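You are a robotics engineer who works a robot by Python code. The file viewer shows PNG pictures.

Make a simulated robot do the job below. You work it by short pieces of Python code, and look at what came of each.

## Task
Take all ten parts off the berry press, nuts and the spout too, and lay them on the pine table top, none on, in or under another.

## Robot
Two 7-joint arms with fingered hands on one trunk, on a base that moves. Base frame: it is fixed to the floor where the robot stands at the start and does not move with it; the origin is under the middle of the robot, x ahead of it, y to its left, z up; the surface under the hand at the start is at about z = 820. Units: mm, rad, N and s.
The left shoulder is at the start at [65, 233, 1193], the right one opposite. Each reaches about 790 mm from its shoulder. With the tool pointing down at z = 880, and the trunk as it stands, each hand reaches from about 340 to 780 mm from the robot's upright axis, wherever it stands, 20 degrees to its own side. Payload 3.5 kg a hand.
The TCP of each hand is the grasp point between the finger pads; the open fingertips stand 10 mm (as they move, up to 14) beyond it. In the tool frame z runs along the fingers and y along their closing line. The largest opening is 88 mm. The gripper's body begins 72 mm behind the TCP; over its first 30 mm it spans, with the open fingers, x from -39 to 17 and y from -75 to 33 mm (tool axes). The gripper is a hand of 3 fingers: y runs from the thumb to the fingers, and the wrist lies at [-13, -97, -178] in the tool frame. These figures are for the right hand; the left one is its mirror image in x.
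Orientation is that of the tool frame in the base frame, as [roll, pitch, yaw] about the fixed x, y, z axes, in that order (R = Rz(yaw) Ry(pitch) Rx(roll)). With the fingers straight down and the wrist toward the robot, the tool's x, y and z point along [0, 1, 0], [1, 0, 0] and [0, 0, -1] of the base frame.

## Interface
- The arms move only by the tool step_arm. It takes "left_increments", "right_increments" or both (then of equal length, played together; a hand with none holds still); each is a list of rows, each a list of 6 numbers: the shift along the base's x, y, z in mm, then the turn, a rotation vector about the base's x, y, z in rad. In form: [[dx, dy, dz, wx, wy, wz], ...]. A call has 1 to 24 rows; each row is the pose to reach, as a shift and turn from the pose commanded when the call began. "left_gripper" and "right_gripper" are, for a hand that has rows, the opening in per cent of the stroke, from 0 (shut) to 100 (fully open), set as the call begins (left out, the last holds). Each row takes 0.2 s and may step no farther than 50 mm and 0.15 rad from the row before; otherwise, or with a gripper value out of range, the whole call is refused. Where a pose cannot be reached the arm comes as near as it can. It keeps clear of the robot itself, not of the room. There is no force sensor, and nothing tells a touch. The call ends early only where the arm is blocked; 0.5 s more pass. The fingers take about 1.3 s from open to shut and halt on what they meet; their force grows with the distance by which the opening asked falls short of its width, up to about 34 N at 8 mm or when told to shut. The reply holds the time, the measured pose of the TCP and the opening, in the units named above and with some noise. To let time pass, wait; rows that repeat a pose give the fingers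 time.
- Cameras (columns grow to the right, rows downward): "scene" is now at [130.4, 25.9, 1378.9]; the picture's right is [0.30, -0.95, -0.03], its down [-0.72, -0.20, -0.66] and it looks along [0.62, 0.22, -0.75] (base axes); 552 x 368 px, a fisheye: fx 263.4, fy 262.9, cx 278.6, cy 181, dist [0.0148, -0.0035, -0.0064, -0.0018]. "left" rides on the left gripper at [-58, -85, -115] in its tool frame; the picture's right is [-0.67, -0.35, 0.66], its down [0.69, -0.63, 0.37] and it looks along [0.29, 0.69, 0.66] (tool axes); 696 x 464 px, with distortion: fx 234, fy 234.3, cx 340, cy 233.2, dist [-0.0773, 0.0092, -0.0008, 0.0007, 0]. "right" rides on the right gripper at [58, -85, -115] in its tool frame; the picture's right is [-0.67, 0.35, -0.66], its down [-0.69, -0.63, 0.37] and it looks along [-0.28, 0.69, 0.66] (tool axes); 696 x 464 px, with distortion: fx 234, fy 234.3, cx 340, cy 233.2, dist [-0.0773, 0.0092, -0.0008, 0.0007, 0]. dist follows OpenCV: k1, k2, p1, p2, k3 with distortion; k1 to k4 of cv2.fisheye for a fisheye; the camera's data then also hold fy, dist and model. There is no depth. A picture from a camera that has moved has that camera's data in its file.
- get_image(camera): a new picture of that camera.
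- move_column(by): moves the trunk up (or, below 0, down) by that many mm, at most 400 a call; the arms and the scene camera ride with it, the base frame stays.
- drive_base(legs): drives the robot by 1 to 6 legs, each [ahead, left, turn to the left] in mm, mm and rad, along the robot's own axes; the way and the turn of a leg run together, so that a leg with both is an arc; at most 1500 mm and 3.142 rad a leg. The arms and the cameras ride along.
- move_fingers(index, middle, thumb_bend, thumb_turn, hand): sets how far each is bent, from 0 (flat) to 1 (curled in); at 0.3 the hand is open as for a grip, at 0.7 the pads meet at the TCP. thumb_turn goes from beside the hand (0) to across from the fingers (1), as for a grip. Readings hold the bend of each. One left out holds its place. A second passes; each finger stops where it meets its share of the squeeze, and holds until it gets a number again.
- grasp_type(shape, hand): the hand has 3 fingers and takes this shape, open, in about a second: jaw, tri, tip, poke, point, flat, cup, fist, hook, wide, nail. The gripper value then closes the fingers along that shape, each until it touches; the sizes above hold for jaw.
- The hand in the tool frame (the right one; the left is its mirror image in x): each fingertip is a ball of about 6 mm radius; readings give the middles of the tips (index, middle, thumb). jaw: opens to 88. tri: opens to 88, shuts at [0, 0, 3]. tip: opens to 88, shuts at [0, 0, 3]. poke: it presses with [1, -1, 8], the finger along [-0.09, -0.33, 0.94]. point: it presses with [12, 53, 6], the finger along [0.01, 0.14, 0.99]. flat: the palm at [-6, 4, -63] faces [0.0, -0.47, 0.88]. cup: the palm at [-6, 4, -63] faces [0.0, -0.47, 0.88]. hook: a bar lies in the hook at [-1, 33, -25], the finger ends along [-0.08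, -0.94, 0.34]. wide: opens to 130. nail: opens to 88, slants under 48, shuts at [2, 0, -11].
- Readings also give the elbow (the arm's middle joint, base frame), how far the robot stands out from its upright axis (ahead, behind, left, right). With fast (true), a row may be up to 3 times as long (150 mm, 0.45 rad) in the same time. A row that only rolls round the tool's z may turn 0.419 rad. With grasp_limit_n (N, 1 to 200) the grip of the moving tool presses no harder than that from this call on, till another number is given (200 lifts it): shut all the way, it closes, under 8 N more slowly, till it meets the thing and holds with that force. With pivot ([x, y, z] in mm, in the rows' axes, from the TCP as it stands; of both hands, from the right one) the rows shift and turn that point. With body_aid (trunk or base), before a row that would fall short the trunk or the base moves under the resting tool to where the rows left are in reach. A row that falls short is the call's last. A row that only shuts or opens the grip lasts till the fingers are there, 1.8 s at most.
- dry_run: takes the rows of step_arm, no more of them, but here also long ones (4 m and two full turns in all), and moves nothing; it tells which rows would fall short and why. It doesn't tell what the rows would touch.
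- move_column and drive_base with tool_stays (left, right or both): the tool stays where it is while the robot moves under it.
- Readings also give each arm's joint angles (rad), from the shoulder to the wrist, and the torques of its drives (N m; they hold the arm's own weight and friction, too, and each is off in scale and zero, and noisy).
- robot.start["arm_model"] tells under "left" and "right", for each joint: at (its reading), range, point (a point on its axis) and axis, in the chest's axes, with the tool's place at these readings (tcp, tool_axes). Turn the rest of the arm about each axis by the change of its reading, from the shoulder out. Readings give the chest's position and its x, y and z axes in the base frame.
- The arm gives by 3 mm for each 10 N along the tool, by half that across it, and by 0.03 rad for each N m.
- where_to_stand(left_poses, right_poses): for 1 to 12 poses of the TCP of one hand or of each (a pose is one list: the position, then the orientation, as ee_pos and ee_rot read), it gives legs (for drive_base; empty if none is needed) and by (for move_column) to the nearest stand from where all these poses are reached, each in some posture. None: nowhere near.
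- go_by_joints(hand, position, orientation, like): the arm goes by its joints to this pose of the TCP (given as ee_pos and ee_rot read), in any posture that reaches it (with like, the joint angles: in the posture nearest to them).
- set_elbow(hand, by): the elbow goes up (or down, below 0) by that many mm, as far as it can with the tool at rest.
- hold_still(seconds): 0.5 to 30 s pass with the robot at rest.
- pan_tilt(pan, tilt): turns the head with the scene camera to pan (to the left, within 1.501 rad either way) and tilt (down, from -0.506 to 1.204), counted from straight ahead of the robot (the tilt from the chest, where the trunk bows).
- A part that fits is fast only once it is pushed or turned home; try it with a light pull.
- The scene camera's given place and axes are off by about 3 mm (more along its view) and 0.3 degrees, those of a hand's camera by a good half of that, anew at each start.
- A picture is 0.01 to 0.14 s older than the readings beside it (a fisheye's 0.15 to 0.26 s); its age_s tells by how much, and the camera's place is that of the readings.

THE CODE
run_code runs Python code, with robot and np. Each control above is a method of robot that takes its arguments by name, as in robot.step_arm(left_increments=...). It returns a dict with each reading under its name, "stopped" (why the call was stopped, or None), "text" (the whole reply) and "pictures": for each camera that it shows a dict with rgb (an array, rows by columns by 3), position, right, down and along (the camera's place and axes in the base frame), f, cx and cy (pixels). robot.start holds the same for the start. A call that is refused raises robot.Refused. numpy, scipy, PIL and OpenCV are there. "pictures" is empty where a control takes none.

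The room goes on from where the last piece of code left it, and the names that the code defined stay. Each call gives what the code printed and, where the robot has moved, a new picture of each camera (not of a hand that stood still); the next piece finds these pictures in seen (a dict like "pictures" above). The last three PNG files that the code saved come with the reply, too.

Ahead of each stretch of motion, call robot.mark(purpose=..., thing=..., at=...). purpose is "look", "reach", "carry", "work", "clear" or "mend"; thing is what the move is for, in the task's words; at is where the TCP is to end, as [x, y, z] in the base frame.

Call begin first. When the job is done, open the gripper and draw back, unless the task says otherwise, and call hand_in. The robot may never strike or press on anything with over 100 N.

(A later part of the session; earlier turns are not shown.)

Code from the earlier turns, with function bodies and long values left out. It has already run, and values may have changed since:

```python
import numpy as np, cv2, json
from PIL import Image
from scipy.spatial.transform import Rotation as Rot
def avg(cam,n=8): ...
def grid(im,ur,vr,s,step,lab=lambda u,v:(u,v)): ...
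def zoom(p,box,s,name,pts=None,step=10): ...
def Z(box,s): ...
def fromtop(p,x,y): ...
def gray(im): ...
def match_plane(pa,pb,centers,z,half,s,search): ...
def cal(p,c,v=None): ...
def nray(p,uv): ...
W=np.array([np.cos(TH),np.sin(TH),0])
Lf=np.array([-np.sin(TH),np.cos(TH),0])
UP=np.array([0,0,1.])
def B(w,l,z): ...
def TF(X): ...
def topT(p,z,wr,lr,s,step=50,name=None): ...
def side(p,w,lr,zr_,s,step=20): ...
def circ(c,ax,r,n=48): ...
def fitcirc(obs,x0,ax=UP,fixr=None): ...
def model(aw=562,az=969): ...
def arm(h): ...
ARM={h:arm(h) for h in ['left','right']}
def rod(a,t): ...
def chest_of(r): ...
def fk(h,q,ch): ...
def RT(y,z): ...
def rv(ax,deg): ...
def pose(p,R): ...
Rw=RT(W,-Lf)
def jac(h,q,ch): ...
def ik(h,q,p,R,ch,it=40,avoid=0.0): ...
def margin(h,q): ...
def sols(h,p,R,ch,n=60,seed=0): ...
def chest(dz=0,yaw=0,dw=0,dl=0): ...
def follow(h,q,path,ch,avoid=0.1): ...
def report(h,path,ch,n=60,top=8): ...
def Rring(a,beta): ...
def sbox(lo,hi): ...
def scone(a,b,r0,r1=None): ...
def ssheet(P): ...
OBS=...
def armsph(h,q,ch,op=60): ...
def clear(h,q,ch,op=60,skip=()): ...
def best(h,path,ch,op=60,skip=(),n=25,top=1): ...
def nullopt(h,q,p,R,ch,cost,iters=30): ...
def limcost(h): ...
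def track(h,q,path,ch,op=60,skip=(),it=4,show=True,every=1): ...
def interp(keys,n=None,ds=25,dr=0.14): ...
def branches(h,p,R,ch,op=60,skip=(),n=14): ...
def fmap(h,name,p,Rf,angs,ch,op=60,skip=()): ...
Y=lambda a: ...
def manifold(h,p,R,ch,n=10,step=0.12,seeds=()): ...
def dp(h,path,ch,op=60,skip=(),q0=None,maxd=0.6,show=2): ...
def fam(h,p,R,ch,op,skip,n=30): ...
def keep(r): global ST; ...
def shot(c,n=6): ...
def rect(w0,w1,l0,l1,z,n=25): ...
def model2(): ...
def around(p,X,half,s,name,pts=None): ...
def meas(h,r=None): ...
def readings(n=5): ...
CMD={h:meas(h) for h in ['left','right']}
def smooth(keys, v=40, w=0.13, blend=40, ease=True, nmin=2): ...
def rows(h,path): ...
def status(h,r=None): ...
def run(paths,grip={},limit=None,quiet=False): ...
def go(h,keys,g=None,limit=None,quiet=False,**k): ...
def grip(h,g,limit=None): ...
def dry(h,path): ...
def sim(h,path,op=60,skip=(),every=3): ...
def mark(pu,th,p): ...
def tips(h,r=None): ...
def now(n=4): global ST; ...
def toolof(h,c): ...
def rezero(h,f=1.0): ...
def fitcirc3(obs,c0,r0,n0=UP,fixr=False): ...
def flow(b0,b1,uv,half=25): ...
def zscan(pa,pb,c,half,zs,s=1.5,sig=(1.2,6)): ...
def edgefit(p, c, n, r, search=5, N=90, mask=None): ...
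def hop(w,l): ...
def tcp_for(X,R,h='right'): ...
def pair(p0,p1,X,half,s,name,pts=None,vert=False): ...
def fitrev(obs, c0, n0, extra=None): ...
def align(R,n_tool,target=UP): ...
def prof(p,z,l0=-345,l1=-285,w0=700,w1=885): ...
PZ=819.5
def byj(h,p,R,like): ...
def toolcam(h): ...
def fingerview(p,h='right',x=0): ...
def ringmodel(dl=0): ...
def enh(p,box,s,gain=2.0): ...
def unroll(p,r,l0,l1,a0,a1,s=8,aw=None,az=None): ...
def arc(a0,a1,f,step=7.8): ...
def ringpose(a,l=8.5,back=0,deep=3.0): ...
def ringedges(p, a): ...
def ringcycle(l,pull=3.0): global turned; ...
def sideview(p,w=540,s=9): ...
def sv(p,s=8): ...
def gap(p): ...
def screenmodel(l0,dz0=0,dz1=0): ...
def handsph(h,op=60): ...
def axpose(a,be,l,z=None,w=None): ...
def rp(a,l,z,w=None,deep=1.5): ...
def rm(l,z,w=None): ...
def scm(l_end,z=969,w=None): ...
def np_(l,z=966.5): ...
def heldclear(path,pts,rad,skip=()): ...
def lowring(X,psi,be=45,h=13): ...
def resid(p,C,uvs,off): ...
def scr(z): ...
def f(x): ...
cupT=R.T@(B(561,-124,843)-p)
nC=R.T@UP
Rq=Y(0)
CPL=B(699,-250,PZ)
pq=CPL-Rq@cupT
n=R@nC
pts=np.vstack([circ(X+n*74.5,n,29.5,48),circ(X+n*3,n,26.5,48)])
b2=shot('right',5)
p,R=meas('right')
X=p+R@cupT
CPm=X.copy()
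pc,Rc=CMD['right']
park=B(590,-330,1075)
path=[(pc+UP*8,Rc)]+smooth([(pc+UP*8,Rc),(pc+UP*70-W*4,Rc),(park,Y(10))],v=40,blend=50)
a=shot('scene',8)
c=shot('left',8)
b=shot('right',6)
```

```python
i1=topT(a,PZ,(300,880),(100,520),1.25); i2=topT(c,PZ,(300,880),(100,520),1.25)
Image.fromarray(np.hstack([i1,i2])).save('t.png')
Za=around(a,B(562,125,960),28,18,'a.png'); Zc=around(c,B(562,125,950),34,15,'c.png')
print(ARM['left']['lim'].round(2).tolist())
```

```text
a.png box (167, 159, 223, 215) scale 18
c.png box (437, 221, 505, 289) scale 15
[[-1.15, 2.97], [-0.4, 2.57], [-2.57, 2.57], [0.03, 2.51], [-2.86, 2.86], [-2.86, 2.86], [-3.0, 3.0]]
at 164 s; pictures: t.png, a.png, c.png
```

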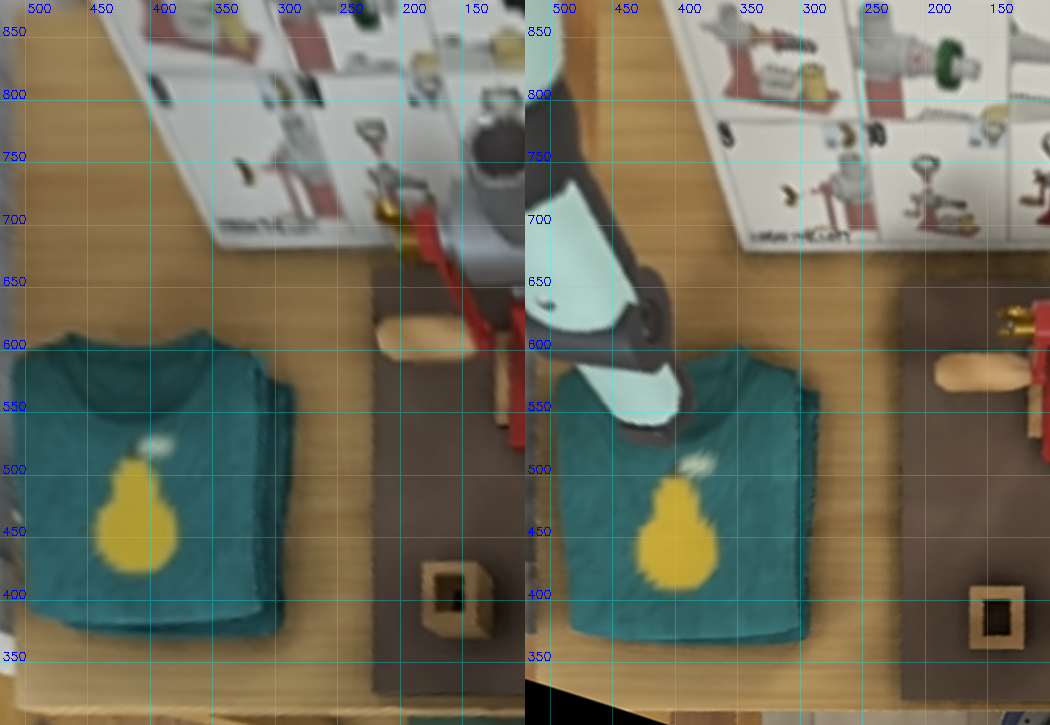

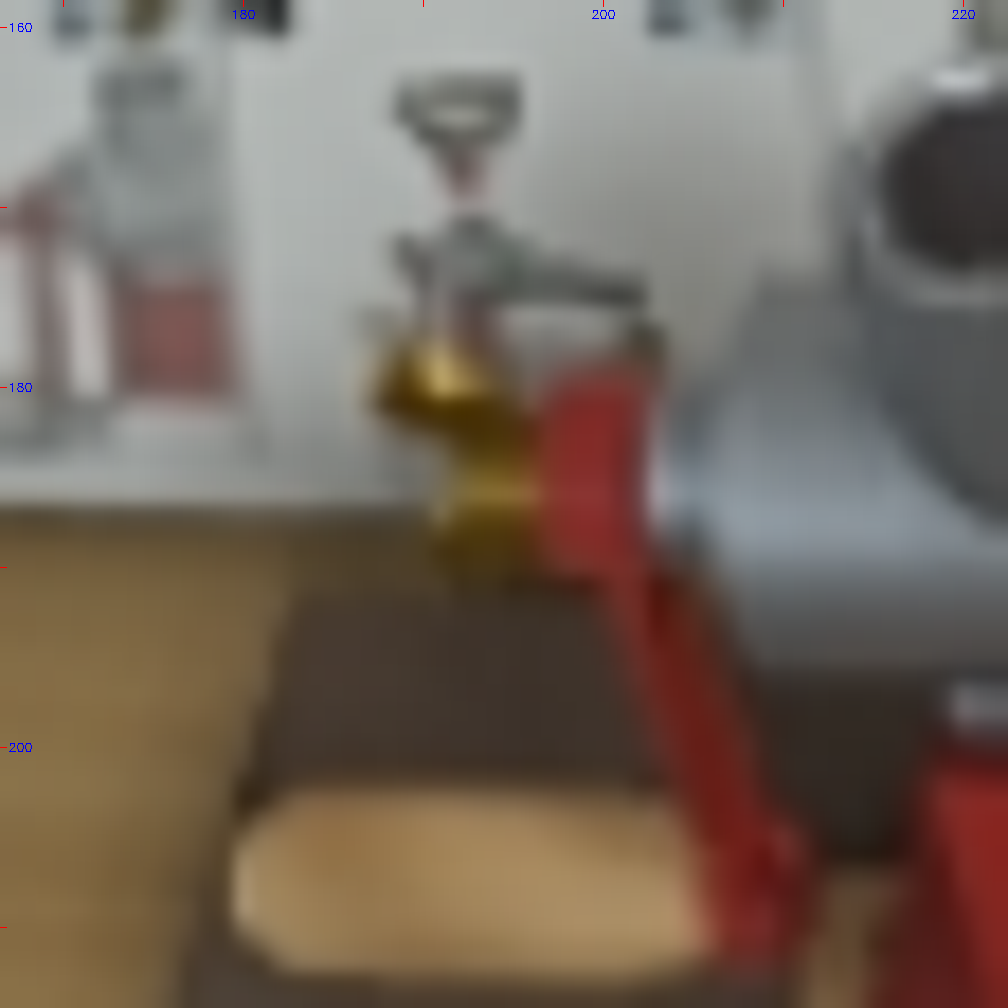

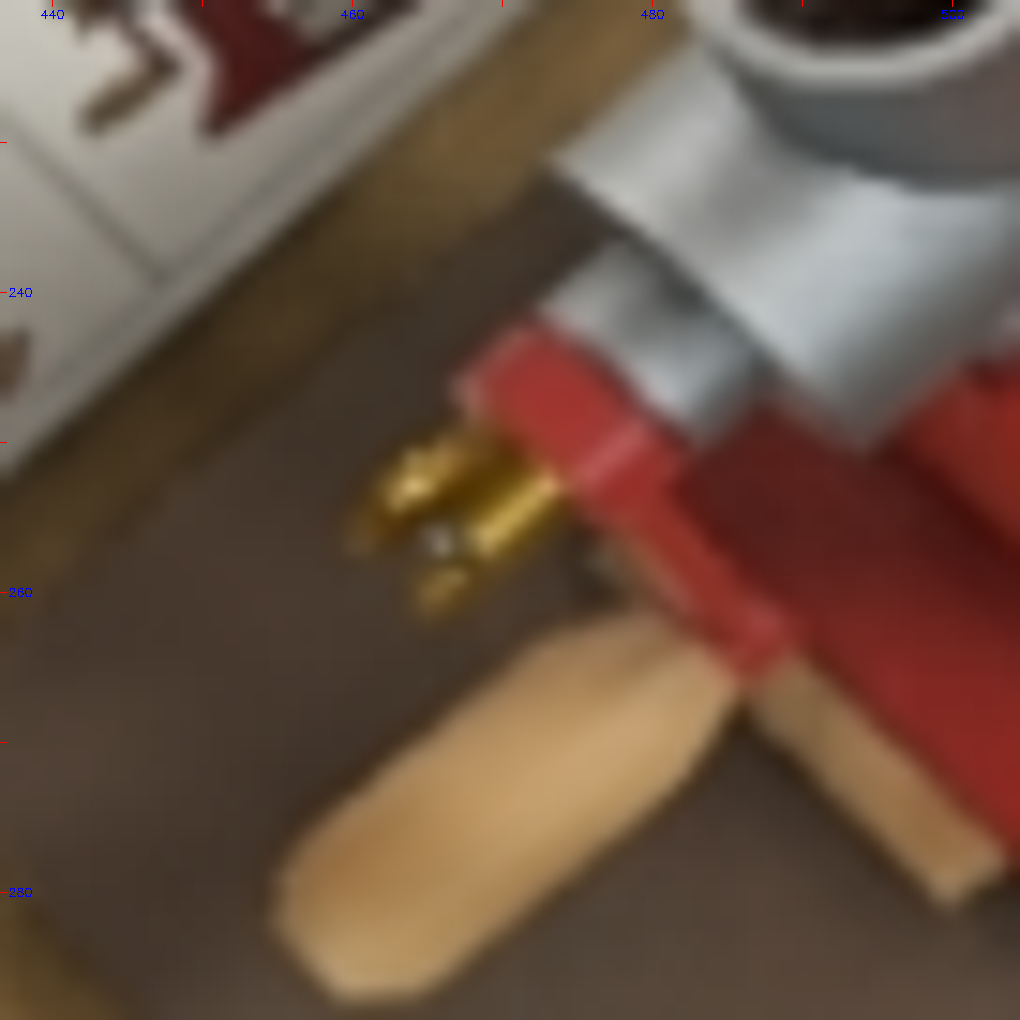

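```python
ch0=chest_of(ST)
def chz(dz): return (ch0[0]+UP*dz,ch0[1])
WN=B(562,128,972.5)
def wpose(a,dl=0,X=None):
    R=rv(Lf,a)@Rw; return tcp_for((WN if X is None else X)+Lf*dl,R,'left'),R
like=[0.3,0.89,-0.17,1.91,-1.24,0.59,-2.77]
for dz in (0,-60,-100,-140):
    print('dz',dz)
    for a_ in (-30,-15,0,45,90,135,165,180):
        p_,R_=wpose(a_); print('  ',a_,fam('left',p_,R_,chz(dz),40,('wing','crank','body')))
```

```text
dz 0
   -30 +a 0.08 [-0.8  1.   2.2] el[199. 345. 929.] | -a 0.08 [ 2.2 -2.4  0.6] el[291.  97. 930.] | -b 0.08 [-1.4 -1.6 -1.4] el[ 344.  392. 1151.]
   -15 +a 0.80 [0.9 1.1 1.2] el[ 308.  422. 1144.] | -a 0.42 [ 2.4 -0.9  0.1] el[186. 331. 916.] | -b 0.80 [-1.7 -1.1 -1.3] el[ 304.  423. 1141.]
   0 +a 0.76 [0.2 0.5 2.2] el[ 228.  440. 1057.] | -a 0.78 [ 2.1 -1.1  0.7] el[185. 297. 899.] | -b 0.75 [-2.1 -0.7 -1.1] el[ 265.  442. 1119.]
   45 +a 0.33 [0.7 0.6 2.7] el[ 316.  411. 1242.] | +b 0.71 [-2.   1.4 -2.1] el[217. 357. 944.] | -a 0.71 [ 1.9 -1.3  1.8] el[216. 361. 947.] | -b 0.53 [-2.3 -0.5 -0.1] el[ 306.  421. 1227.]
   90 +b 0.80 [-2.   1.9 -1.7] el[280. 371. 995.] | -a 0.49 [ 2.4 -1.7  2.5] el[ 280.  389. 1017.]
   135 +b 0.80 [-1.4  2.  -1.5] el[ 346.  374. 1094.] | -a 0.37 [-2.5 -1.8  2.3] el[ 390.  337. 1216.]
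   165 +b 0.43 [-0.9  2.4 -1.7] el[ 396.  323. 1136.] | -b 0.28 [-2.6 -2.6 -2.7] el[ 377.  331. 1085.]
   180 
dz -60
   -30 +a 0.08 [0.9 1.7 0.8] el[ 358.  377. 1164.] | -a -0.28 [ 2.3 -2.8  1.1] el[335.  64. 921.] | -b 0.08 [-1.4 -1.4 -1.4] el[ 328.  408. 1134.]
   -15 +a 0.71 [-0.1  0.5  2.3] el[214. 432. 973.] | -a 0.23 [ 2.6 -0.7  0. ] el[198. 392. 909.] | -b 0.70 [-2.1 -0.7 -1.2] el[ 251.  449. 1057.]
   0 +a 0.63 [0.3 0.4 2.3] el[ 229.  453. 1037.] | +b 0.19 [-1.5  0.9 -2.8] el[195. 356. 876.] | -a 0.65 [ 2.2 -0.8  0.7] el[194. 378. 894.] | -b 0.62 [-2.2 -0.5 -0.9] el[ 247.  454. 1079.]
   45 +a 0.18 [0.7 0.6 2.8] el[ 300.  407. 1229.] | +b 0.63 [-1.9  1.4 -2. ] el[234. 382. 915.] | -a 0.63 [ 2.  -1.4  2. ] el[234. 379. 913.] | -b 0.16 [-2.2 -0.6 -0. ] el[ 300.  406. 1230.]
   90 +b 0.80 [-2.   2.  -1.6] el[295. 376. 956.] | -a 0.37 [ 2.5 -1.7  2.6] el[ 290.  409. 1002.] | -b -0.12 [ 2.6 -2.7 -3. ] el[318. 286. 903.]
   135 +b 0.80 [-1.3  2.1 -1.4] el[ 346.  385. 1062.] | -a 0.37 [-2.5 -1.8  2.4] el[ 377.  346. 1193.]
   165 +b 0.49 [-0.9  2.4 -1.6] el[ 387.  344. 1111.] | -b 0.34 [-2.5 -2.4 -2.7] el[ 374.  352. 1063.]
   180 +b 0.24 [-1.1  2.6 -1.5] el[ 390.  335. 1080.] | -b 0.23 [-2.1 -2.6 -2.4] el[ 389.  335. 1078.]
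dz -100
   -30 +a 0.08 [1.  1.6 0.8] el[ 340.  388. 1150.] | -a -1.16 [ 2.3 -2.8  1.2] el[343.  60. 892.] | -b 0.08 [-1.5 -1.3 -1.4] el[ 313.  418. 1118.]
   -15 +a 0.64 [-0.   0.5  2.3] el[218. 443. 958.] | -a 0.16 [ 2.7 -0.5  0. ] el[207. 415. 901.] | -b 0.62 [-2.2 -0.6 -1.1] el[ 242.  455. 1031.]
   0 +a 0.57 [0.3 0.4 2.4] el[ 227.  459. 1020.] | +b 0.32 [-1.4  0.8 -2.7] el[205. 392. 871.] | -a 0.59 [ 2.2 -0.6  0.8] el[205. 409. 892.] | -b 0.56 [-2.3 -0.5 -0.8] el[ 238.  459. 1054.]
   45 +a 0.15 [1.  2.7 1.7] el[ 411.   64. 1163.] | +b 0.60 [-1.9  1.3 -1.9] el[246. 400. 903.] | -a 0.60 [ 2.  -1.4  2. ] el[247. 394. 897.]
   90 +b 0.80 [-2.   2.  -1.6] el[308. 375. 930.] | -a 0.32 [ 2.5 -1.7  2.7] el[298. 410. 978.] | -b -0.88 [ 2.6 -2.6 -2.9] el[330. 305. 886.]
   135 +b 0.80 [-1.2  2.  -1.4] el[ 347.  390. 1055.] | -a 0.38 [-2.5 -1.9  2.5] el[ 365.  356. 1168.]
   165 +b 0.49 [-0.9  2.4 -1.5] el[ 380.  353. 1089.] | -b 0.38 [-2.5 -2.4 -2.6] el[ 372.  360. 1044.]
   180 +b 0.29 [-1.1  2.6 -1.3] el[ 383.  348. 1053.] | -b 0.29 [-2.1 -2.6 -2.4] el[ 383.  348. 1052.]
dz -140
   -30 +a 0.08 [1.  1.5 0.9] el[ 320.  398. 1133.] | -a -1.60 [ 2.6 -0.7  0. ] el[220. 376. 822.] | -b 0.08 [-1.5 -1.2 -1.4] el[ 296.  425. 1098.]
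   -15 +a 0.58 [0.  0.4 2.4] el[222. 452. 944.] | +b -0.76 [-1.2  0.7 -3. ] el[215. 395. 839.] | -a 0.08 [ 2.8 -0.5  0. ] el[216. 433. 895.] | -b 0.57 [-2.2 -0.5 -1. ] el[ 236.  459. 1004.]
   0 +a 0.52 [0.4 0.3 2.5] el[ 228.  463. 1011.] | +b 0.44 [-1.3  0.6 -2.6] el[215. 424. 879.] | -a 0.54 [ 2.2 -0.5  0.8] el[215. 432. 893.] | -b 0.52 [-2.3 -0.4 -0.7] el[ 233.  462. 1035.]
   45 +a 0.15 [0.9 2.6 1.8] el[ 400.   66. 1160.] | +b 0.59 [-1.9  1.4 -1.8] el[260. 405. 883.] | -a 0.59 [ 2.1 -1.4  2.1] el[260. 405. 882.]
   90 +b 0.80 [-1.8  1.9 -1.5] el[314. 396. 933.] | -a 0.23 [ 2.6 -1.7  2.7] el[304. 416. 967.] | -b -1.52 [ 2.6 -2.5 -2.9] el[341. 323. 873.]
   135 +b 0.80 [-1.1  2.  -1.4] el[ 347.  391. 1048.] | -a 0.36 [-2.4 -1.9  2.6] el[ 356.  357. 1146.]
   165 +b 0.47 [-0.9  2.4 -1.4] el[ 376.  359. 1066.] | -b 0.43 [-2.4 -2.4 -2.6] el[ 372.  364. 1031.]
   180 +b 0.32 [-1.   2.5 -1.2] el[ 379.  355. 1028.] | -b 0.32 [-2.1 -2.5 -2.3] el[ 379.  355. 1031.]
at 164 s; pictures: none, as the robot has not moved
```

```python
q0=np.array(ST['left_joint angles']); p_,R_,Ps,As=fk('left',q0,ch0); print('j7 axis in tool',(R_.T@As[6]).round(2),(R_.T@(Ps[6]-p_)).round())
def wpose(a,dl=0,X=None,tilt=0):
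    R=rv(Lf,a)@Rw@Rot.from_rotvec([np.radians(tilt),0,0]).as_matrix(); return tcp_for((WN if X is None else X)+Lf*dl,R,'left'),R
for tilt in (0,10):
  p_,R_=wpose(0,tilt=tilt); print('wrist',TF(p_+R_@np.array([13,-97,-178])))
  for dz in (-80,-120,-150):
    ch=chz(dz); best_=None
    p_,R_=wpose(90,tilt=tilt)
    for q in manifold('left',p_,R_,ch,40):
        if not(q[5]>0 and q[6]<0): continue
        Qa,Ea=follow('left',q,[wpose(x,tilt=tilt) for x in range(90,-6,-5)],ch,avoid=0.02); Qb,Eb=follow('left',q,[wpose(x,tilt=tilt) for x in range(90,176,5)],ch,avoid=0.02)
        Q=np.vstack([Qa[::-1],Qb]); 
        if max(Ea.max(),Eb.max())>1e-3: continue
        m=min(margin('left',x).min() for x in Q); cl=min(clear('left',x,ch,40,('wing','crank','body'))[0] for x in Q[::3])
        sc=min(m,cl[0]/40)
        if best_ is None or sc>best_[0]: best_=(sc,m,cl,Q)
    if best_:
        print('tilt',tilt,'dz',dz,round(best_[1],2),best_[2])
        for x in best_[3][[0,9,19,28,-1]]: print('    ',x.round(2),TF(fk('left',x,ch)[2][3]).round(),clear('left',x,ch,40,('wing','body'))[:3])
```

```text
j7 axis in tool [-0.  -0.6 -0.8] [  13.  -64. -134.]
wrist [465.  309.3 961. ]
tilt 0 dz -80 0.08 (4, 'shirt', 28)
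     [ 0.27  0.8  -0.07  1.88 -1.26  0.7  -2.92] [199. 388. 885.] [(4, 'shirt', 28), (9, 'crank', 10), (33, 'table', 27)]
     [ 0.49  1.22 -0.35  1.92 -1.38  0.79 -1.94] [230. 447. 998.] [(8, 'crank', 5), (45, 'column', 5), (59, 'wall', 27)]
     [ 0.88  1.24 -0.65  1.65 -1.33  1.45 -1.56] [ 291.  429. 1045.] [(6, 'crank', 5), (40, 'wall', 26), (45, 'column', 5)]
     [ 1.11  1.1  -0.88  1.31 -1.3   1.99 -1.43] [ 341.  393. 1054.] [(6, 'crank', 0), (27, 'ghandle', 30), (45, 'column', 0)]
     [ 1.21  0.93 -1.11  0.94 -1.28  2.57 -1.31] [ 377.  348. 1042.] [(9, 'crank', 0), (12, 'grinder', 30), (31, 'sheet', 20)]
tilt 0 dz -120 0.13 (8, 'shirt', 28)
     [ 0.34  1.01 -0.17  1.94 -1.03  0.52 -2.88] [210. 424. 896.] [(8, 'shirt', 28), (9, 'crank', 10), (40, 'table', 27)]
     [ 0.71  1.45 -0.62  1.96 -1.02  0.62 -2.  ] [ 236.  460. 1036.] [(8, 'crank', 5), (45, 'column', 5), (50, 'wall', 27)]
     [ 1.12  1.37 -0.91  1.67 -1.11  1.37 -1.58] [ 292.  434. 1062.] [(6, 'crank', 5), (36, 'wall', 26), (45, 'column', 5)]
     [ 1.29  1.19 -1.1   1.33 -1.11  1.95 -1.43] [ 342.  396. 1060.] [(6, 'crank', 0), (27, 'ghandle', 30), (43, 'wall', 36)]
     [ 1.33  1.01 -1.27  1.   -1.08  2.51 -1.26] [ 378.  355. 1038.] [(9, 'crank', 0), (12, 'grinder', 29), (31, 'sheet', 20)]
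tilt 0 dz -150 0.19 (7, 'shirt', 28)
     [ 0.38  1.11 -0.19  1.97 -0.96  0.46 -2.81] [216. 438. 894.] [(7, 'shirt', 28), (9, 'crank', 10), (36, 'table', 26)]
     [ 0.81  1.52 -0.67  1.97 -0.96  0.62 -1.98] [ 236.  461. 1030.] [(8, 'crank', 5), (45, 'column', 5), (50, 'wall', 27)]
     [ 1.2   1.4  -0.94  1.66 -1.07  1.4  -1.57] [ 292.  433. 1050.] [(6, 'crank', 5), (36, 'wall', 26), (45, 'column', 5)]
     [ 1.36  1.22 -1.13  1.33 -1.08  1.98 -1.41] [ 342.  396. 1047.] [(6, 'crank', 0), (27, 'ghandle', 30), (43, 'wall', 36)]
     [ 1.38  1.04 -1.28  1.03 -1.03  2.5  -1.2 ] [ 376.  359. 1025.] [(9, 'crank', 0), (10, 'grinder', 29), (31, 'sheet', 20)]
wrist [498.  323.4 961. ]
tilt 10 dz -120 0.0 (-11, 'shirt', 27)
     [ 0.42  0.87 -0.08  1.79 -1.17  0.92 -3.  ] [234. 398. 874.] [(-11, 'shirt', 27), (10, 'crank', 5), (13, 'table', 26)]
     [ 0.56  1.18 -0.32  1.81 -1.18  0.97 -2.17] [247. 439. 957.] [(5, 'crank', 5), (41, 'column', 5), (51, 'wall', 26)]
     [ 0.86  1.25 -0.6   1.63 -1.15  1.42 -1.62] [ 287.  432. 1005.] [(0, 'crank', 9), (36, 'wall', 26), (40, 'column', 5)]
     [ 1.03  1.17 -0.78  1.41 -1.1   1.83 -1.3 ] [ 321.  410. 1014.] [(1, 'crank', 0), (27, 'grinder', 30), (38, 'wall', 36)]
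     [ 1.1   1.07 -0.91  1.2  -0.95  2.13 -0.86] [ 345.  387. 1006.] [(-2, 'grinder', 30), (6, 'crank', 0), (40, 'shirt', 20)]
tilt 10 dz -150 0.0 (-7, 'shirt', 27)
     [ 0.47  1.04 -0.18  1.82 -0.96  0.78 -3.  ] [240. 424. 886.] [(-7, 'shirt', 27), (10, 'crank', 5), (21, 'table', 26)]
     [ 0.73  1.38 -0.55  1.83 -0.86  0.83 -2.25] [250. 453. 990.] [(5, 'crank', 5), (41, 'column', 5), (41, 'wall', 26)]
     [ 1.06  1.37 -0.85  1.64 -0.93  1.35 -1.67] [ 287.  437. 1026.] [(0, 'crank', 9), (32, 'wall', 26), (40, 'column', 5)]
     [ 1.21  1.27 -1.01  1.42 -0.92  1.78 -1.33] [ 322.  414. 1028.] [(1, 'crank', 0), (27, 'grinder', 30), (35, 'wall', 36)]
     [ 1.26  1.15 -1.14  1.23 -0.77  2.09 -0.89] [ 347.  391. 1016.] [(-2, 'grinder', 30), (6, 'crank', 0), (40, 'shirt', 20)]
at 164 s; pictures: none, as the robot has not moved
```

```python
for dz in (-120,):
    ch=chz(dz); print('dz',dz)
    for nm,X,yaws in [('nut 400',B(400,250,830),(0,45,90)),('nut 460',B(460,250,830),(0,30,60,90)),('nut 520',B(520,250,830),(-30,0,30,60,90)),('auger grasp',B(562,-15,972),(0,)),('auger out',B(562,-150,972),(0,)),('auger place',B(638,280,835),(0,)),('behind shirt',B(640,400,830),(0,45,90))]:
        for y_ in yaws:
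            R_=Y(y_); print(nm,y_,fam('left',tcp_for(X,R_,'left'),R_,ch,30,('table','auger','body','mat','cup')))
```

```text
dz -120
nut 400 0 
nut 400 45 
nut 400 90 +b -0.32 [-2.9  2.6 -1.2] el[ 312.  420. 1084.] | -a -0.32 [-0.  -2.9  1.9] el[228.  70. 788.] | -b -0.32 [ 2.6 -2.9 -2.1] el[ 307.  425. 1056.]
nut 460 0 +a 0.06 [1.9 1.6 0.7] el[ 380.    0. 1130.] | +b 0.09 [-2.7  1.6 -2.7] el[167. 469. 977.] | -a 0.16 [ 1.  -0.9  1.7] el[ 201.  441. 1166.] | -b 0.06 [-0.3 -1.6 -1.5] el[ 381.    3. 1136.]
nut 460 30 +a -0.16 [1.5 2.9 2. ] el[226. 176. 765.] | +b -0.16 [-2.8  1.6 -1.7] el[ 254.  445. 1132.] | -a -0.16 [ 0.3 -2.4  0.6] el[245.  68. 796.]
nut 460 60 +b -0.32 [-2.8  2.1 -1.4] el[ 304.  421. 1116.] | -a -0.32 [-0.1 -2.3  1.1] el[244.  58. 799.] | -b -0.32 [ 2.1 -2.9 -2.9] el[281. 431. 988.]
nut 460 90 +b -0.32 [-2.9  2.5 -1.4] el[ 331.  406. 1081.] | -a -0.60 [-0.2 -2.6  1.7] el[266.  60. 810.] | -b -0.32 [ 2.5 -2.9 -2.2] el[ 326.  410. 1047.]
nut 520 -30 +a 0.20 [-2.5  1.7  2.7] el[207. 422. 891.] | +b 0.18 [-1.9  0.4 -2.8] el[ 241.  438. 1170.] | -a 0.20 [ 1.6 -0.8  0.5] el[ 212.  467. 1080.] | -b 0.20 [-0.4 -1.8 -1.6] el[ 408.   47. 1126.]
nut 520 0 +a 0.27 [2.2 2.6 1.9] el[259. 208. 781.] | +b 0.28 [-2.6  1.3 -2.4] el[ 224.  465. 1049.] | -a 0.30 [ 1.4 -2.   1.2] el[218. 392. 858.] | -b 0.15 [-0.4 -1.5 -1.4] el[ 381.    0. 1124.]
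nut 520 30 +a -0.16 [2.1 0.9 1.6] el[ 351.  -33. 1139.] | +b -0.16 [-2.7  1.4 -1.6] el[ 292.  418. 1154.] | -a -0.16 [ 0.8 -2.6  1.3] el[260. 194. 780.] | -b -0.16 [-0.6 -0.9 -1. ] el[ 351.  -33. 1139.]
nut 520 60 +b -0.32 [-2.9  2.1 -1.6] el[ 323.  412. 1085.] | -a -0.32 [ 1.6 -1.4  2.9] el[ 348.  328. 1224.]
nut 520 90 +b -0.32 [-2.9  2.5 -1.5] el[ 353.  385. 1077.] | -a -0.36 [-0.4 -2.4  1.7] el[302.  54. 837.] | -b -0.32 [ 2.4 -2.9 -2.4] el[ 347.  390. 1034.]
auger grasp 0 +b 0.58 [-2.   1.1 -1.8] el[ 356.  233. 1274.] | -a 0.59 [ 1.8 -2.2  2.2] el[ 425.  266. 1064.]
auger out 0 +b 0.75 [-2.1  1.5 -1.9] el[ 396.  131. 1225.] | -a 0.80 [ 1.8 -2.   2.2] el[ 432.  146. 1132.]
auger place 0 +a 0.28 [1.8 1.3 1.3] el[ 412.   47. 1095.] | +b 0.28 [-2.4  1.2 -2.7] el[ 292.  433. 1040.] | -a 0.28 [ 1.3 -1.7  1. ] el[292. 393. 916.] | -b 0.28 [-0.6 -1.3 -1.1] el[ 412.   50. 1105.]
behind shirt 0 +a 0.44 [2.  1.9 1.4] el[415. 163. 944.] | -a 0.44 [ 1.3 -1.6  0.5] el[276. 398. 906.] | -b 0.44 [-0.6 -1.4 -1.1] el[ 439.  151. 1074.]
behind shirt 45 +a 0.20 [1.6 0.8 2.3] el[ 430.  100. 1098.] | +b 0.20 [-2.6  1.5 -2.2] el[ 295.  432. 1052.] | -a 0.20 [-0.6 -1.3  0. ] el[415.  97. 972.] | -b 0.20 [-1.1 -0.8 -0.4] el[ 430.  101. 1100.]
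behind shirt 90 +b -0.40 [ 0.8  1.1 -2.6] el[ 431.  100. 1059.] | -a -0.40 [-1.5 -1.3  1.1] el[ 427.   99. 1020.]
at 164 s; pictures: none, as the robot has not moved
```

```python
OBS['shirt']=sbox((365,287,800),(584,492,865)); OBS['mat']=sbox((320,-445,800),(654,217,833))
def famd(h,p,R,ch,op,skip,n=30):
    Q=manifold(h,p,R,ch,n); out={}
    for q in Q:
        c=clear(h,q,ch,op,skip)[0]; m=margin(h,q).min(); s=min(m,0.8,max(c[0],-50)/25+0.6); key=('+' if q[5]>0 else '-')+('a' if q[6]>0 else 'b')
        if key not in out or s>out[key][0]: out[key]=(s,q,c,m)
    return ' | '.join('%s m%.2f %s %s el%s'%(k,v[3],v[1][4:].round(1),v[2][:2],TF(fk(h,v[1],ch)[2][3]).round()) for k,v in sorted(out.items()) if k in('+b','-a'))
for dz in (-120,0,80):
    ch=chz(dz); print('dz',dz)
    for w_ in (380,440,500):
        for y_ in (-30,0,30,60):
            R_=Y(y_); print(w_,y_,famd('left',tcp_for(B(w_,246,830),R_,'left'),R_,ch,24,('table','mat'),20))
```

```text
dz -120
380 -30 +b m0.00 [-2.2  0.9 -3. ] (16, 'shirt') el[  82.  479. 1073.]
380 0 
380 30 
380 60 
440 -30 +b m0.22 [-2.   0.5 -2.7] (15, 'shirt') el[ 164.  458. 1152.] | -a m0.16 [ 1.5 -0.9  0.6] (15, 'shirt') el[ 140.  480. 1056.]
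440 0 +b m0.01 [-2.7  1.3 -2.3] (25, 'shirt') el[ 169.  477. 1074.] | -a m0.01 [ 1.5 -2.4  1.3] (25, 'shirt') el[166. 353. 806.]
440 30 -a m0.08 [ 1.2 -1.4  2.5] (6, 'shirt') el[ 243.  417. 1175.]
440 60 -a m0.09 [ 0.3 -2.8  1.5] (-6, 'shirt') el[229. 109. 775.]
500 -30 +b m0.25 [-1.7  0.2 -2.7] (15, 'shirt') el[ 234.  407. 1203.] | -a m0.35 [ 1.6 -1.6  0.6] (15, 'shirt') el[188. 440. 913.]
500 0 +b m0.21 [-2.7  1.4 -2.5] (25, 'shirt') el[ 208.  468. 1019.] | -a m0.22 [ 1.4 -2.   1.3] (25, 'shirt') el[204. 401. 861.]
500 30 +b m0.18 [-2.7  1.3 -1.4] (6, 'shirt') el[ 298.  395. 1198.] | -a m0.20 [ 1.5 -2.6  2.1] (6, 'shirt') el[240. 375. 851.]
500 60 +b m0.29 [-2.5  1.6 -1.1] (-6, 'shirt') el[ 337.  362. 1195.] | -a m0.04 [ 1.6 -1.4  3. ] (-6, 'shirt') el[ 344.  329. 1227.]
dz 0
380 -30 +b m0.16 [-2.6  0.7 -2.8] (16, 'shirt') el[ 103.  478. 1124.] | -a m0.16 [ 1.2 -1.1  0.3] (16, 'shirt') el[  48.  438. 1027.]
380 0 -a m0.04 [ 0.8 -1.5  0.9] (25, 'shirt') el[ 26. 371. 953.]
380 30 +b m0.01 [ 2.5  2.  -2.6] (6, 'shirt') el[ 79. 395. 961.] | -a m0.02 [ 0.4 -1.9  1. ] (6, 'shirt') el[ 36. 196. 878.]
380 60 -a m0.10 [ 0.  -2.1  1.4] (-6, 'shirt') el[ 72. 125. 875.]
440 -30 +b m0.30 [-2.5  0.6 -2.7] (15, 'shirt') el[ 175.  476. 1146.] | -a m0.32 [ 1.3 -1.4  0.3] (15, 'shirt') el[ 95. 398. 962.]
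440 0 -a m0.20 [ 0.9 -1.6  0.9] (25, 'shirt') el[ 86. 349. 921.]
440 30 +b m0.18 [ 2.5  2.  -2.8] (6, 'shirt') el[123. 363. 929.] | -a m0.18 [ 0.5 -2.   1.2] (6, 'shirt') el[100. 242. 874.]
440 60 +b m0.11 [-2.8  1.5 -0.6] (-6, 'shirt') el[ 388.  331. 1247.] | -a m0.28 [ 0.2 -2.2  1.6] (-6, 'shirt') el[133. 167. 867.]
500 -30 +b m0.42 [-2.4  0.5 -2.5] (15, 'shirt') el[ 245.  458. 1177.] | -a m0.51 [ 1.3 -1.5  0.2] (15, 'shirt') el[152. 381. 946.]
500 0 -a m0.39 [ 0.9 -1.7  0.8] (25, 'shirt') el[145. 325. 906.]
500 30 +b m0.22 [ 2.6  2.  -2.8] (6, 'shirt') el[177. 353. 929.] | -a m0.37 [ 0.5 -2.   1.2] (6, 'shirt') el[159. 243. 876.]
500 60 +b m0.24 [-2.6  1.4 -0.8] (-6, 'shirt') el[ 390.  329. 1243.] | -a m0.40 [ 0.2 -2.2  1.6] (-6, 'shirt') el[189. 174. 875.]
dz 80
380 -30 +b m0.34 [ 2.4  0.6 -1.3] (16, 'shirt') el[ 266.  448. 1257.] | -a m0.37 [ 1.1 -1.1  0. ] (16, 'shirt') el[  24.  373. 1035.]
380 0 -a m0.27 [ 0.6 -1.3  0.5] (25, 'shirt') el[ -2. 283. 990.]
380 30 +b m0.25 [ 2.5  1.6 -2.7] (6, 'shirt') el[ 16. 289. 985.] | -a m0.25 [ 0.2 -1.5  0.9] (6, 'shirt') el[  8. 185. 966.]
380 60 +b m0.32 [ 2.   1.9 -2.7] (-6, 'shirt') el[ 42. 205. 957.] | -a m0.32 [-0.  -1.8  1.5] (-6, 'shirt') el[ 40. 156. 957.]
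440 -30 +b m0.33 [ 2.5  0.5 -1.2] (15, 'shirt') el[ 298.  430. 1261.] | -a m0.52 [ 1.1 -1.2  0. ] (15, 'shirt') el[  79.  357. 1008.]
440 0 -a m0.41 [ 0.7 -1.4  0.5] (25, 'shirt') el[ 60. 284. 971.]
440 30 +b m0.30 [ 2.6  1.7 -2.6] (6, 'shirt') el[ 91. 329. 988.] | -a m0.39 [ 0.2 -1.6  1. ] (6, 'shirt') el[ 69. 203. 952.]
440 60 +b m0.37 [ 2.   2.1 -2.6] (-6, 'shirt') el[110. 240. 953.] | -a m0.38 [ 0.  -1.9  1.6] (-6, 'shirt') el[102. 172. 947.]
500 -30 +b m0.33 [-2.5  0.5 -2.7] (15, 'shirt') el[ 239.  450. 1178.] | -a m0.70 [ 1.2 -1.3  0. ] (15, 'shirt') el[ 139.  353. 1002.]
500 0 -a m0.58 [ 0.7 -1.4  0.5] (25, 'shirt') el[121. 284. 966.]
500 30 +b m0.28 [ 2.6  1.7 -2.7] (6, 'shirt') el[143. 306. 976.] | -a m0.57 [ 0.3 -1.6  1.1] (6, 'shirt') el[131. 235. 952.]
500 60 +b m0.41 [ 2.1  2.1 -2.6] (-6, 'shirt') el[171. 248. 959.] | -a m0.67 [ 0.6 -2.1  2.2] (-6, 'shirt') el[187. 297. 979.]
at 164 s; pictures: none, as the robot has not moved
```

```python
def wpose(a,dl=0,X=None,be=0,tilt=0):
    R=rv(Lf,a)@rv(W,be)@Rw@Rot.from_rotvec([np.radians(tilt),0,0]).as_matrix(); return tcp_for((WN if X is None else X)+Lf*dl,R,'left'),R
def bestq(p,R,ch,key='-a',op=30,skip=('wing','crank','body','column'),n=24):
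    bs=None
    for q in manifold('left',p,R,ch,n):
        k=('+' if q[5]>0 else '-')+('a' if q[6]>0 else 'b')
        if key=='-' and not(q[5]<0 and q[4]>-1.0): continue
        c=clear('left',q,ch,op,skip)[0]; s=min(margin('left',q).min(),0.8,c[0]/40+0.1)
        if bs is None or s>bs[0]: bs=(s,q,c)
    return bs
import time as _t; t0=_t.time()
for dz in (0,80):
    for be in (0,25,45):
        out=[]
        for a_ in (-90,-60,-30,0,60,90,120):
            r=bestq(*wpose(a_,be=be),chz(dz),key='-')
            out.append('%d: '%a_+('%.2f %s %s'%(r[0],r[1][4:].round(1),r[2][1] if r[2][0]<25 else '') if r else '-'))
        print(dz,be,' | '.join(out))
print(_t.time()-t0)
```

```text
0 0 -90: -0.92 [-0.9 -2.6 -1.4] shirt | -60: -0.75 [-1.  -2.2 -1.4] shirt | -30: 0.03 [ 2.2 -2.4  0.6] shirt | 0: 0.69 [ 2.2 -0.9  0.6] shirt | 60: 0.76 [ 2.  -1.6  2.1]  | 90: 0.49 [ 2.4 -1.7  2.5]  | 120: 0.11 [ 2.8 -2.6 -2.9] 
0 25 -90: -0.92 [-1.  -2.3 -2.1] shirt | -60: 0.17 [ 2.1 -1.8 -0.3] shirt | -30: 0.64 [ 2.  -0.7  0. ]  | 0: 0.60 [ 1.7 -1.1  0.9]  | 60: 0.63 [ 2.2 -2.2  2.1]  | 90: 0.16 [ 2.7 -2.4  2.5] ghandle | 120: -
0 45 -90: -0.58 [-1.  -2.1 -2.6] shirt | -60: 0.56 [ 2.1 -0.5 -0.9] shirt | -30: 0.41 [ 1.3 -0.8  0.5]  | 0: 0.49 [ 1.5 -1.5  1.2]  | 60: 0.46 [ 2.4 -2.4  2. ]  | 90: 0.04 [-0.6 -2.8  1.5] ghandle | 120: -
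80 0 -90: - | -60: -0.75 [-1.  -2.3 -1.2] shirt | -30: 0.03 [-0.9 -2.  -1.2] shirt | 0: 0.71 [ 2.2 -1.2  0.4]  | 60: 0.80 [ 1.9 -1.7  1.9]  | 90: 0.62 [ 2.2 -1.7  2.3]  | 120: 0.21 [ 2.6 -2.1  2.8] 
80 25 -90: -0.92 [-1.  -2.3 -2. ] shirt | -60: 0.23 [-1.  -1.9 -2. ] shirt | -30: 0.77 [ 2.1 -0.9 -0.3]  | 0: 0.77 [ 1.7 -1.1  0.7]  | 60: 0.80 [ 2.1 -2.   1.9]  | 90: 0.40 [ 2.5 -2.5  2.4] ghandle | 120: -
80 45 -90: -0.58 [-1.  -2.2 -2.5] shirt | -60: 0.59 [ 2.3 -0.8 -1.2]  | -30: 0.59 [ 1.4 -0.7  0.1]  | 0: 0.61 [ 1.4 -1.3  0.9]  | 60: 0.66 [ 2.2 -2.1  1.7]  | 90: 0.19 [-0.5 -2.7  1.5] ghandle | 120: -
10.82411503791809
at 164 s; pictures: none, as the robot has not moved
```

```python
def bestq(p,R,ch,key='+b',op=30,skip=('wing','crank','body','column'),n=30):
    bs=None
    for q in manifold('left',p,R,ch,n):
        k=('+' if q[5]>0 else '-')+('a' if q[6]>0 else 'b')
        if key=='-' and not(q[5]<0 and q[4]>-1.0): continue
        if key!='-' and k!=key: continue
        c=clear('left',q,ch,op,skip)[0]; s=min(margin('left',q).min(),0.8,c[0]/40+0.1)
        if bs is None or s>bs[0]: bs=(s,q,c)
    return bs
for dz in (-40,-120):
    for be,tl in ((0,0),(0,-10),(15,0),(-15,0),(-30,0),(15,-10)):
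        out=[]
        for a_ in (-20,0,20,160,180,200):
            r=bestq(*wpose(a_,be=be,tilt=tl),chz(dz))
            out.append('%d: '%a_+('%.2f %s %s'%(r[0],r[1][4:].round(1),r[2][:2] if r[2][0]<25 else '') if r else '-'))
        print(dz,be,tl,' | '.join(out))
```

```text
-40 0 0 -20: - | 0: 0.11 [-1.6  1.  -2.9] (8, 'shirt') | 20: 0.63 [-1.5  0.8 -2.4]  | 160: 0.57 [-0.9  2.3 -1.7] (20, 'grinder') | 180: 0.19 [-1.1  2.7 -1.6] (11, 'grinder') | 200: -
-40 0 -10 -20: - | 0: 0.39 [-1.6  0.6 -2.6] (23, 'shirt') | 20: 0.49 [-2.   0.9 -2.1]  | 160: 0.17 [-1.1  2.7 -2. ] (19, 'ghandle') | 180: - | 200: -
-40 15 0 -20: - | 0: 0.31 [-1.6  0.7 -2.7]  | 20: 0.63 [-1.7  1.  -2.4]  | 160: - | 180: - | 200: -
-40 -15 0 -20: - | 0: - | 20: 0.53 [-1.3  0.6 -2.5] (19, 'shirt') | 160: 0.38 [-1.8  2.4 -1. ] (11, 'ghandle') | 180: 0.48 [-0.9  2.4 -1.3] (16, 'ghandle') | 200: -
-40 -30 0 -20: - | 0: - | 20: -0.07 [-0.5  0.4 -3. ] (-7, 'shirt') | 160: 0.75 [-1.5  2.1 -0.7]  | 180: 0.08 [-2.1  2.7 -0.9] (-1, 'ghandle') | 200: -
-40 15 -10 -20: - | 0: 0.47 [-2.   0.8 -2.5]  | 20: 0.48 [-2.2  1.1 -2.2]  | 160: - | 180: - | 200: -
-120 0 0 -20: - | 0: 0.35 [-1.2  0.6 -2.6] (11, 'shirt') | 20: 0.54 [-1.6  0.9 -2.1] (23, 'shirt') | 160: 0.55 [-0.8  2.3 -1.5] (20, 'grinder') | 180: 0.31 [-1.   2.6 -1.3] (10, 'grinder') | 200: 0.27 [-1.1  2.6 -0.8] (11, 'grinder')
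-120 0 -10 -20: -0.75 [-1.4  0.6 -3. ] (-34, 'shirt') | 0: 0.42 [-1.7  0.4 -2.1] (16, 'shirt') | 20: 0.40 [-2.   0.9 -1.8]  | 160: 0.11 [-1.2  2.7 -1.9] (19, 'ghandle') | 180: - | 200: -
-120 15 0 -20: 0.10 [-1.6  0.8 -2.9] (2, 'shirt') | 0: 0.52 [-1.8  1.  -2.5] (19, 'shirt') | 20: 0.57 [-1.9  1.3 -2.3]  | 160: 0.16 [-1.1  2.7 -1.9] (10, 'grinder') | 180: 0.11 [-1.2  2.8 -1.5] (14, 'grinder') | 200: 0.08 [-0.8  2.5 -1. ] (-1, 'mat')
-120 -15 0 -20: - | 0: -0.65 [-0.9  0.5 -2.9] (-30, 'shirt') | 20: 0.51 [-1.1  0.4 -2.2] (17, 'shirt') | 160: 0.38 [-1.7  2.5 -0.9] (11, 'ghandle') | 180: 0.45 [-0.9  2.4 -1.1] (16, 'ghandle') | 200: 0.12 [-1.2  2.7 -0.9] (16, 'grinder')
-120 -30 0 -20: - | 0: -1.15 [-1.2  0.8 -2.8] (-50, 'shirt') | 20: -0.18 [-0.1  0.2 -3. ] (-11, 'shirt') | 160: 0.75 [-1.3  2.1 -0.7]  | 180: 0.08 [-1.9  2.7 -0.8] (-1, 'ghandle') | 200: -
-120 15 -10 -20: 0.41 [-1.6  0.3 -2.5] (16, 'shirt') | 0: 0.38 [-2.1  0.8 -2.2]  | 20: 0.43 [-2.1  1.2 -2. ]  | 160: - | 180: - | 200: -
at 164 s; pictures: none, as the robot has not moved
```

```python
q0=np.array(ST['left_joint angles']); ch0=chest_of(ST)
OBS['switch']=sbox((470,485,1050),(555,510,1150))
res=[]
for a_ in (10,30,60,90):
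  for X in (B(520,190,1150),B(480,150,1150),B(540,170,1120),B(500,190,1200)):
    p_,R_=wpose(a_,X=X)
    for q in manifold('left',p_,R_,ch0,16):
        if not(q[5]>0 and q[6]<0) or margin('left',q).min()<0.3: continue
        Q=q0+np.linspace(0,1,25)[:,None]*(q-q0)
        cl=min(clear('left',x,ch0,88)[0] for x in Q); P=np.array([fk('left',x,ch0)[0] for x in Q])
        u=(P[-1]-P[0]); u/=np.linalg.norm(u); dev=np.linalg.norm((P-P[0])-np.outer((P-P[0])@u,u),axis=1).max()
        res.append((round(np.linalg.norm(np.diff(P,axis=0),axis=1).sum()),round(dev),a_,TF(X).tolist(),q.round(2).tolist(),cl,round(P[:,2].min())))
res.sort()
for r in res[:14]: print(r)
print(len(res))
```

```text
(439, 192, 30, [500.0, 190.0, 1200.0], [1.67, 1.99, -1.6, 2.11, -0.24, 0.66, -2.69], (60, 'wall', 29), 1201)
(440, 192, 30, [500.0, 190.0, 1200.0], [1.76, 1.99, -1.68, 2.1, -0.25, 0.67, -2.68], (60, 'wall', 29), 1201)
(442, 193, 30, [500.0, 190.0, 1200.0], [1.84, 1.99, -1.77, 2.1, -0.27, 0.67, -2.67], (60, 'wall', 29), 1201)
(445, 194, 30, [500.0, 190.0, 1200.0], [1.92, 2.0, -1.85, 2.1, -0.29, 0.67, -2.66], (60, 'wall', 29), 1201)
(447, 195, 30, [500.0, 190.0, 1200.0], [2.01, 2.0, -1.93, 2.1, -0.31, 0.67, -2.65], (60, 'wall', 29), 1201)
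(450, 196, 30, [500.0, 190.0, 1200.0], [2.09, 2.0, -2.01, 2.1, -0.33, 0.67, -2.64], (60, 'wall', 29), 1201)
(454, 197, 30, [500.0, 190.0, 1200.0], [2.18, 2.0, -2.1, 2.1, -0.35, 0.67, -2.63], (60, 'wall', 29), 1201)
(457, 198, 30, [500.0, 190.0, 1200.0], [2.26, 2.01, -2.18, 2.09, -0.37, 0.67, -2.61], (60, 'wall', 29), 1201)
(462, 199, 30, [500.0, 190.0, 1200.0], [2.35, 2.01, -2.26, 2.09, -0.39, 0.68, -2.6], (60, 'wall', 29), 1201)
(467, 188, 30, [480.0, 150.0, 1150.0], [-0.26, 1.82, 0.29, 2.2, -0.24, 0.43, -2.62], (69, 'wall', 36), 1151)
(467, 190, 30, [480.0, 150.0, 1150.0], [-0.32, 1.84, 0.34, 2.19, -0.18, 0.43, -2.68], (69, 'grinder', 10), 1151)
(467, 199, 30, [540.0, 170.0, 1120.0], [0.7, 1.71, -0.72, 2.0, -0.31, 0.52, -2.7], (50, 'wall', 27), 1121)
(468, 187, 30, [480.0, 150.0, 1150.0], [-0.2, 1.8, 0.25, 2.2, -0.32, 0.44, -2.55], (68, 'wall', 36), 1151)
(468, 195, 10, [500.0, 190.0, 1200.0], [-0.05, 1.56, 0.29, 2.08, -0.56, 0.57, -2.67], (57, 'wall', 28), 1201)
517
at 164 s; pictures: none, as the robot has not moved
```

```python
DZ=-120
pre,Rpre=wpose(8,dl=50); pre=pre+UP*8; tgt=pre-UP*DZ
cand=[]
for q in manifold('left',tgt,Rpre,ch0,40):
    if not(q[5]>0 and q[6]<0) or margin('left',q).min()<0.15: continue
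    Q=q0+np.linspace(0,1,25)[:,None]*(q-q0)
    cl=min(clear('left',x,ch0,88)[0] for x in Q); P=np.array([fk('left',x,ch0)[0] for x in Q])
    u=(P[-1]-P[0]); u/=np.linalg.norm(u); dev=np.linalg.norm((P-P[0])-np.outer((P-P[0])@u,u),axis=1).max()
    ch=chz(DZ); c0=clear('left',q,ch,88)[0]
    path=interp([(pre,Rpre),wpose(2)],ds=10,dr=0.1)+[wpose(x) for x in range(2,179,8)]
    Q2,E=follow('left',q,path,ch)
    cand.append((q.round(2).tolist(),TF(fk('left',q,ch)[2][3]).round().tolist(),cl,round(dev),round(P[:,2].min()),c0,round(min(margin('left',x).min() for x in Q2),2),min(clear('left',x,ch,30,('wing','crank','body'))[0] for x in Q2),round(E.max(),4)))
cand.sort(key=lambda r:r[1][2])
for r in cand[::max(1,len(cand)//12)]: print(r)
```

```text
([0.54, 0.25, 0.61, 1.89, -2.34, 1.87, -2.82], [273.0, 252.0, 797.0], (34, 'mat', 36), 232, 1102, (-48, 'table', 26), np.float64(0.01), (-51, 'table', 26), np.float64(0.0001))
([0.51, 0.29, 0.57, 1.89, -2.28, 1.8, -2.77], [267.0, 264.0, 797.0], (36, 'shirt', 36), 232, 1102, (-46, 'table', 26), np.float64(0.03), (-48, 'table', 26), np.float64(0.0001))
([0.49, 0.33, 0.54, 1.89, -2.21, 1.73, -2.74], [260.0, 276.0, 798.0], (41, 'shirt', 36), 231, 1102, (-43, 'table', 26), np.float64(0.04), (-44, 'table', 26), np.float64(0.0001))
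([0.46, 0.38, 0.5, 1.89, -2.15, 1.66, -2.7], [254.0, 289.0, 800.0], (46, 'shirt', 36), 231, 1102, (-38, 'table', 26), np.float64(0.06), (-39, 'table', 26), np.float64(0.0001))
([0.44, 0.42, 0.46, 1.89, -2.08, 1.59, -2.67], [248.0, 302.0, 803.0], (45, 'wall', 36), 230, 1102, (-33, 'table', 26), np.float64(0.08), (-35, 'table', 26), np.float64(0.0001))
([0.42, 0.47, 0.42, 1.89, -2.02, 1.52, -2.64], [242.0, 314.0, 807.0], (44, 'wall', 36), 230, 1102, (-27, 'table', 26), np.float64(0.1), (-30, 'table', 26), np.float64(0.0001))
([0.4, 0.52, 0.38, 1.89, -1.95, 1.45, -2.61], [236.0, 327.0, 812.0], (43, 'wall', 36), 228, 1102, (-21, 'table', 26), np.float64(0.13), (-26, 'table', 26), np.float64(0.0001))
([0.38, 0.57, 0.34, 1.88, -1.89, 1.38, -2.59], [230.0, 340.0, 818.0], (42, 'wall', 36), 228, 1102, (-15, 'shirt', 27), np.float64(0.15), (-23, 'shirt', 28), np.float64(0.0001))
([0.36, 0.62, 0.31, 1.88, -1.82, 1.31, -2.57], [225.0, 353.0, 824.0], (40, 'wall', 36), 227, 1102, (-10, 'shirt', 27), np.float64(0.17), (-20, 'shirt', 28), np.float64(0.0001))
([0.35, 0.68, 0.27, 1.88, -1.75, 1.24, -2.56], [220.0, 365.0, 832.0], (39, 'wall', 36), 226, 1102, (-5, 'shirt', 27), np.float64(0.19), (-18, 'shirt', 28), np.float64(0.0001))
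([0.33, 0.73, 0.23, 1.88, -1.69, 1.16, -2.55], [215.0, 377.0, 841.0], (37, 'wall', 36), 224, 1102, (0, 'shirt', 27), np.float64(0.22), (-15, 'shirt', 28), np.float64(0.0001))
([0.32, 0.78, 0.19, 1.88, -1.61, 1.1, -2.54], [211.0, 389.0, 851.0], (36, 'wall', 36), 223, 1102, (5, 'shirt', 27), np.float64(0.24), (-11, 'shirt', 28), np.float64(0.0001))
([0.31, 0.84, 0.15, 1.88, -1.54, 1.03, -2.54], [207.0, 399.0, 861.0], (35, 'wall', 36), 223, 1102, (11, 'shirt', 27), np.float64(0.25), (-7, 'shirt', 28), np.float64(0.0001))
([0.3, 0.89, 0.12, 1.88, -1.47, 0.96, -2.54], [204.0, 410.0, 872.0], (34, 'wall', 36), 221, 1102, (17, 'shirt', 28), np.float64(0.27), (-3, 'shirt', 28), np.float64(0.0001))
([0.3, 0.95, 0.08, 1.88, -1.39, 0.9, -2.56], [202.0, 419.0, 884.0], (34, 'wall', 36), 220, 1102, (21, 'shirt', 28), np.float64(0.28), (1, 'shirt', 28), np.float64(0.0001))
([0.29, 1.0, 0.04, 1.88, -1.31, 0.84, -2.57], [200.0, 427.0, 895.0], (34, 'wall', 36), 219, 1102, (26, 'shirt', 28), np.float64(0.29), (5, 'shirt', 28), np.float64(0.0001))
([0.29, 1.05, 0.0, 1.88, -1.23, 0.79, -2.6], [198.0, 435.0, 907.0], (35, 'wall', 36), 218, 1102, (31, 'shirt', 28), np.float64(0.3), (9, 'shirt', 28), np.float64(0.0001))
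([0.29, 1.1, -0.04, 1.88, -1.14, 0.74, -2.63], [197.0, 441.0, 919.0], (36, 'wall', 36), 217, 1102, (35, 'shirt', 28), np.float64(0.31), (10, 'grinder', 29), np.float64(0.0001))
([0.3, 1.14, -0.08, 1.88, -1.06, 0.7, -2.67], [196.0, 447.0, 930.0], (37, 'wall', 36), 216, 1102, (40, 'shirt', 28), np.float64(0.32), (10, 'grinder', 29), np.float64(0.0001))
([0.3, 1.19, -0.11, 1.88, -0.97, 0.66, -2.71], [196.0, 451.0, 941.0], (39, 'wall', 36), 215, 1102, (44, 'shirt', 28), np.float64(0.3), (10, 'grinder', 29), np.float64(0.0001))
([0.31, 1.23, -0.15, 1.88, -0.88, 0.62, -2.76], [196.0, 455.0, 952.0], (40, 'wall', 36), 213, 1102, (49, 'shirt', 28), np.float64(0.25), (10, 'grinder', 29), np.float64(0.0001))
([0.32, 1.26, -0.19, 1.88, -0.79, 0.59, -2.82], [196.0, 459.0, 962.0], (42, 'wall', 36), 212, 1102, (48, 'wall', 28), np.float64(0.2), (10, 'grinder', 29), np.float64(0.0001))
at 164 s; pictures: none, as the robot has not moved
```

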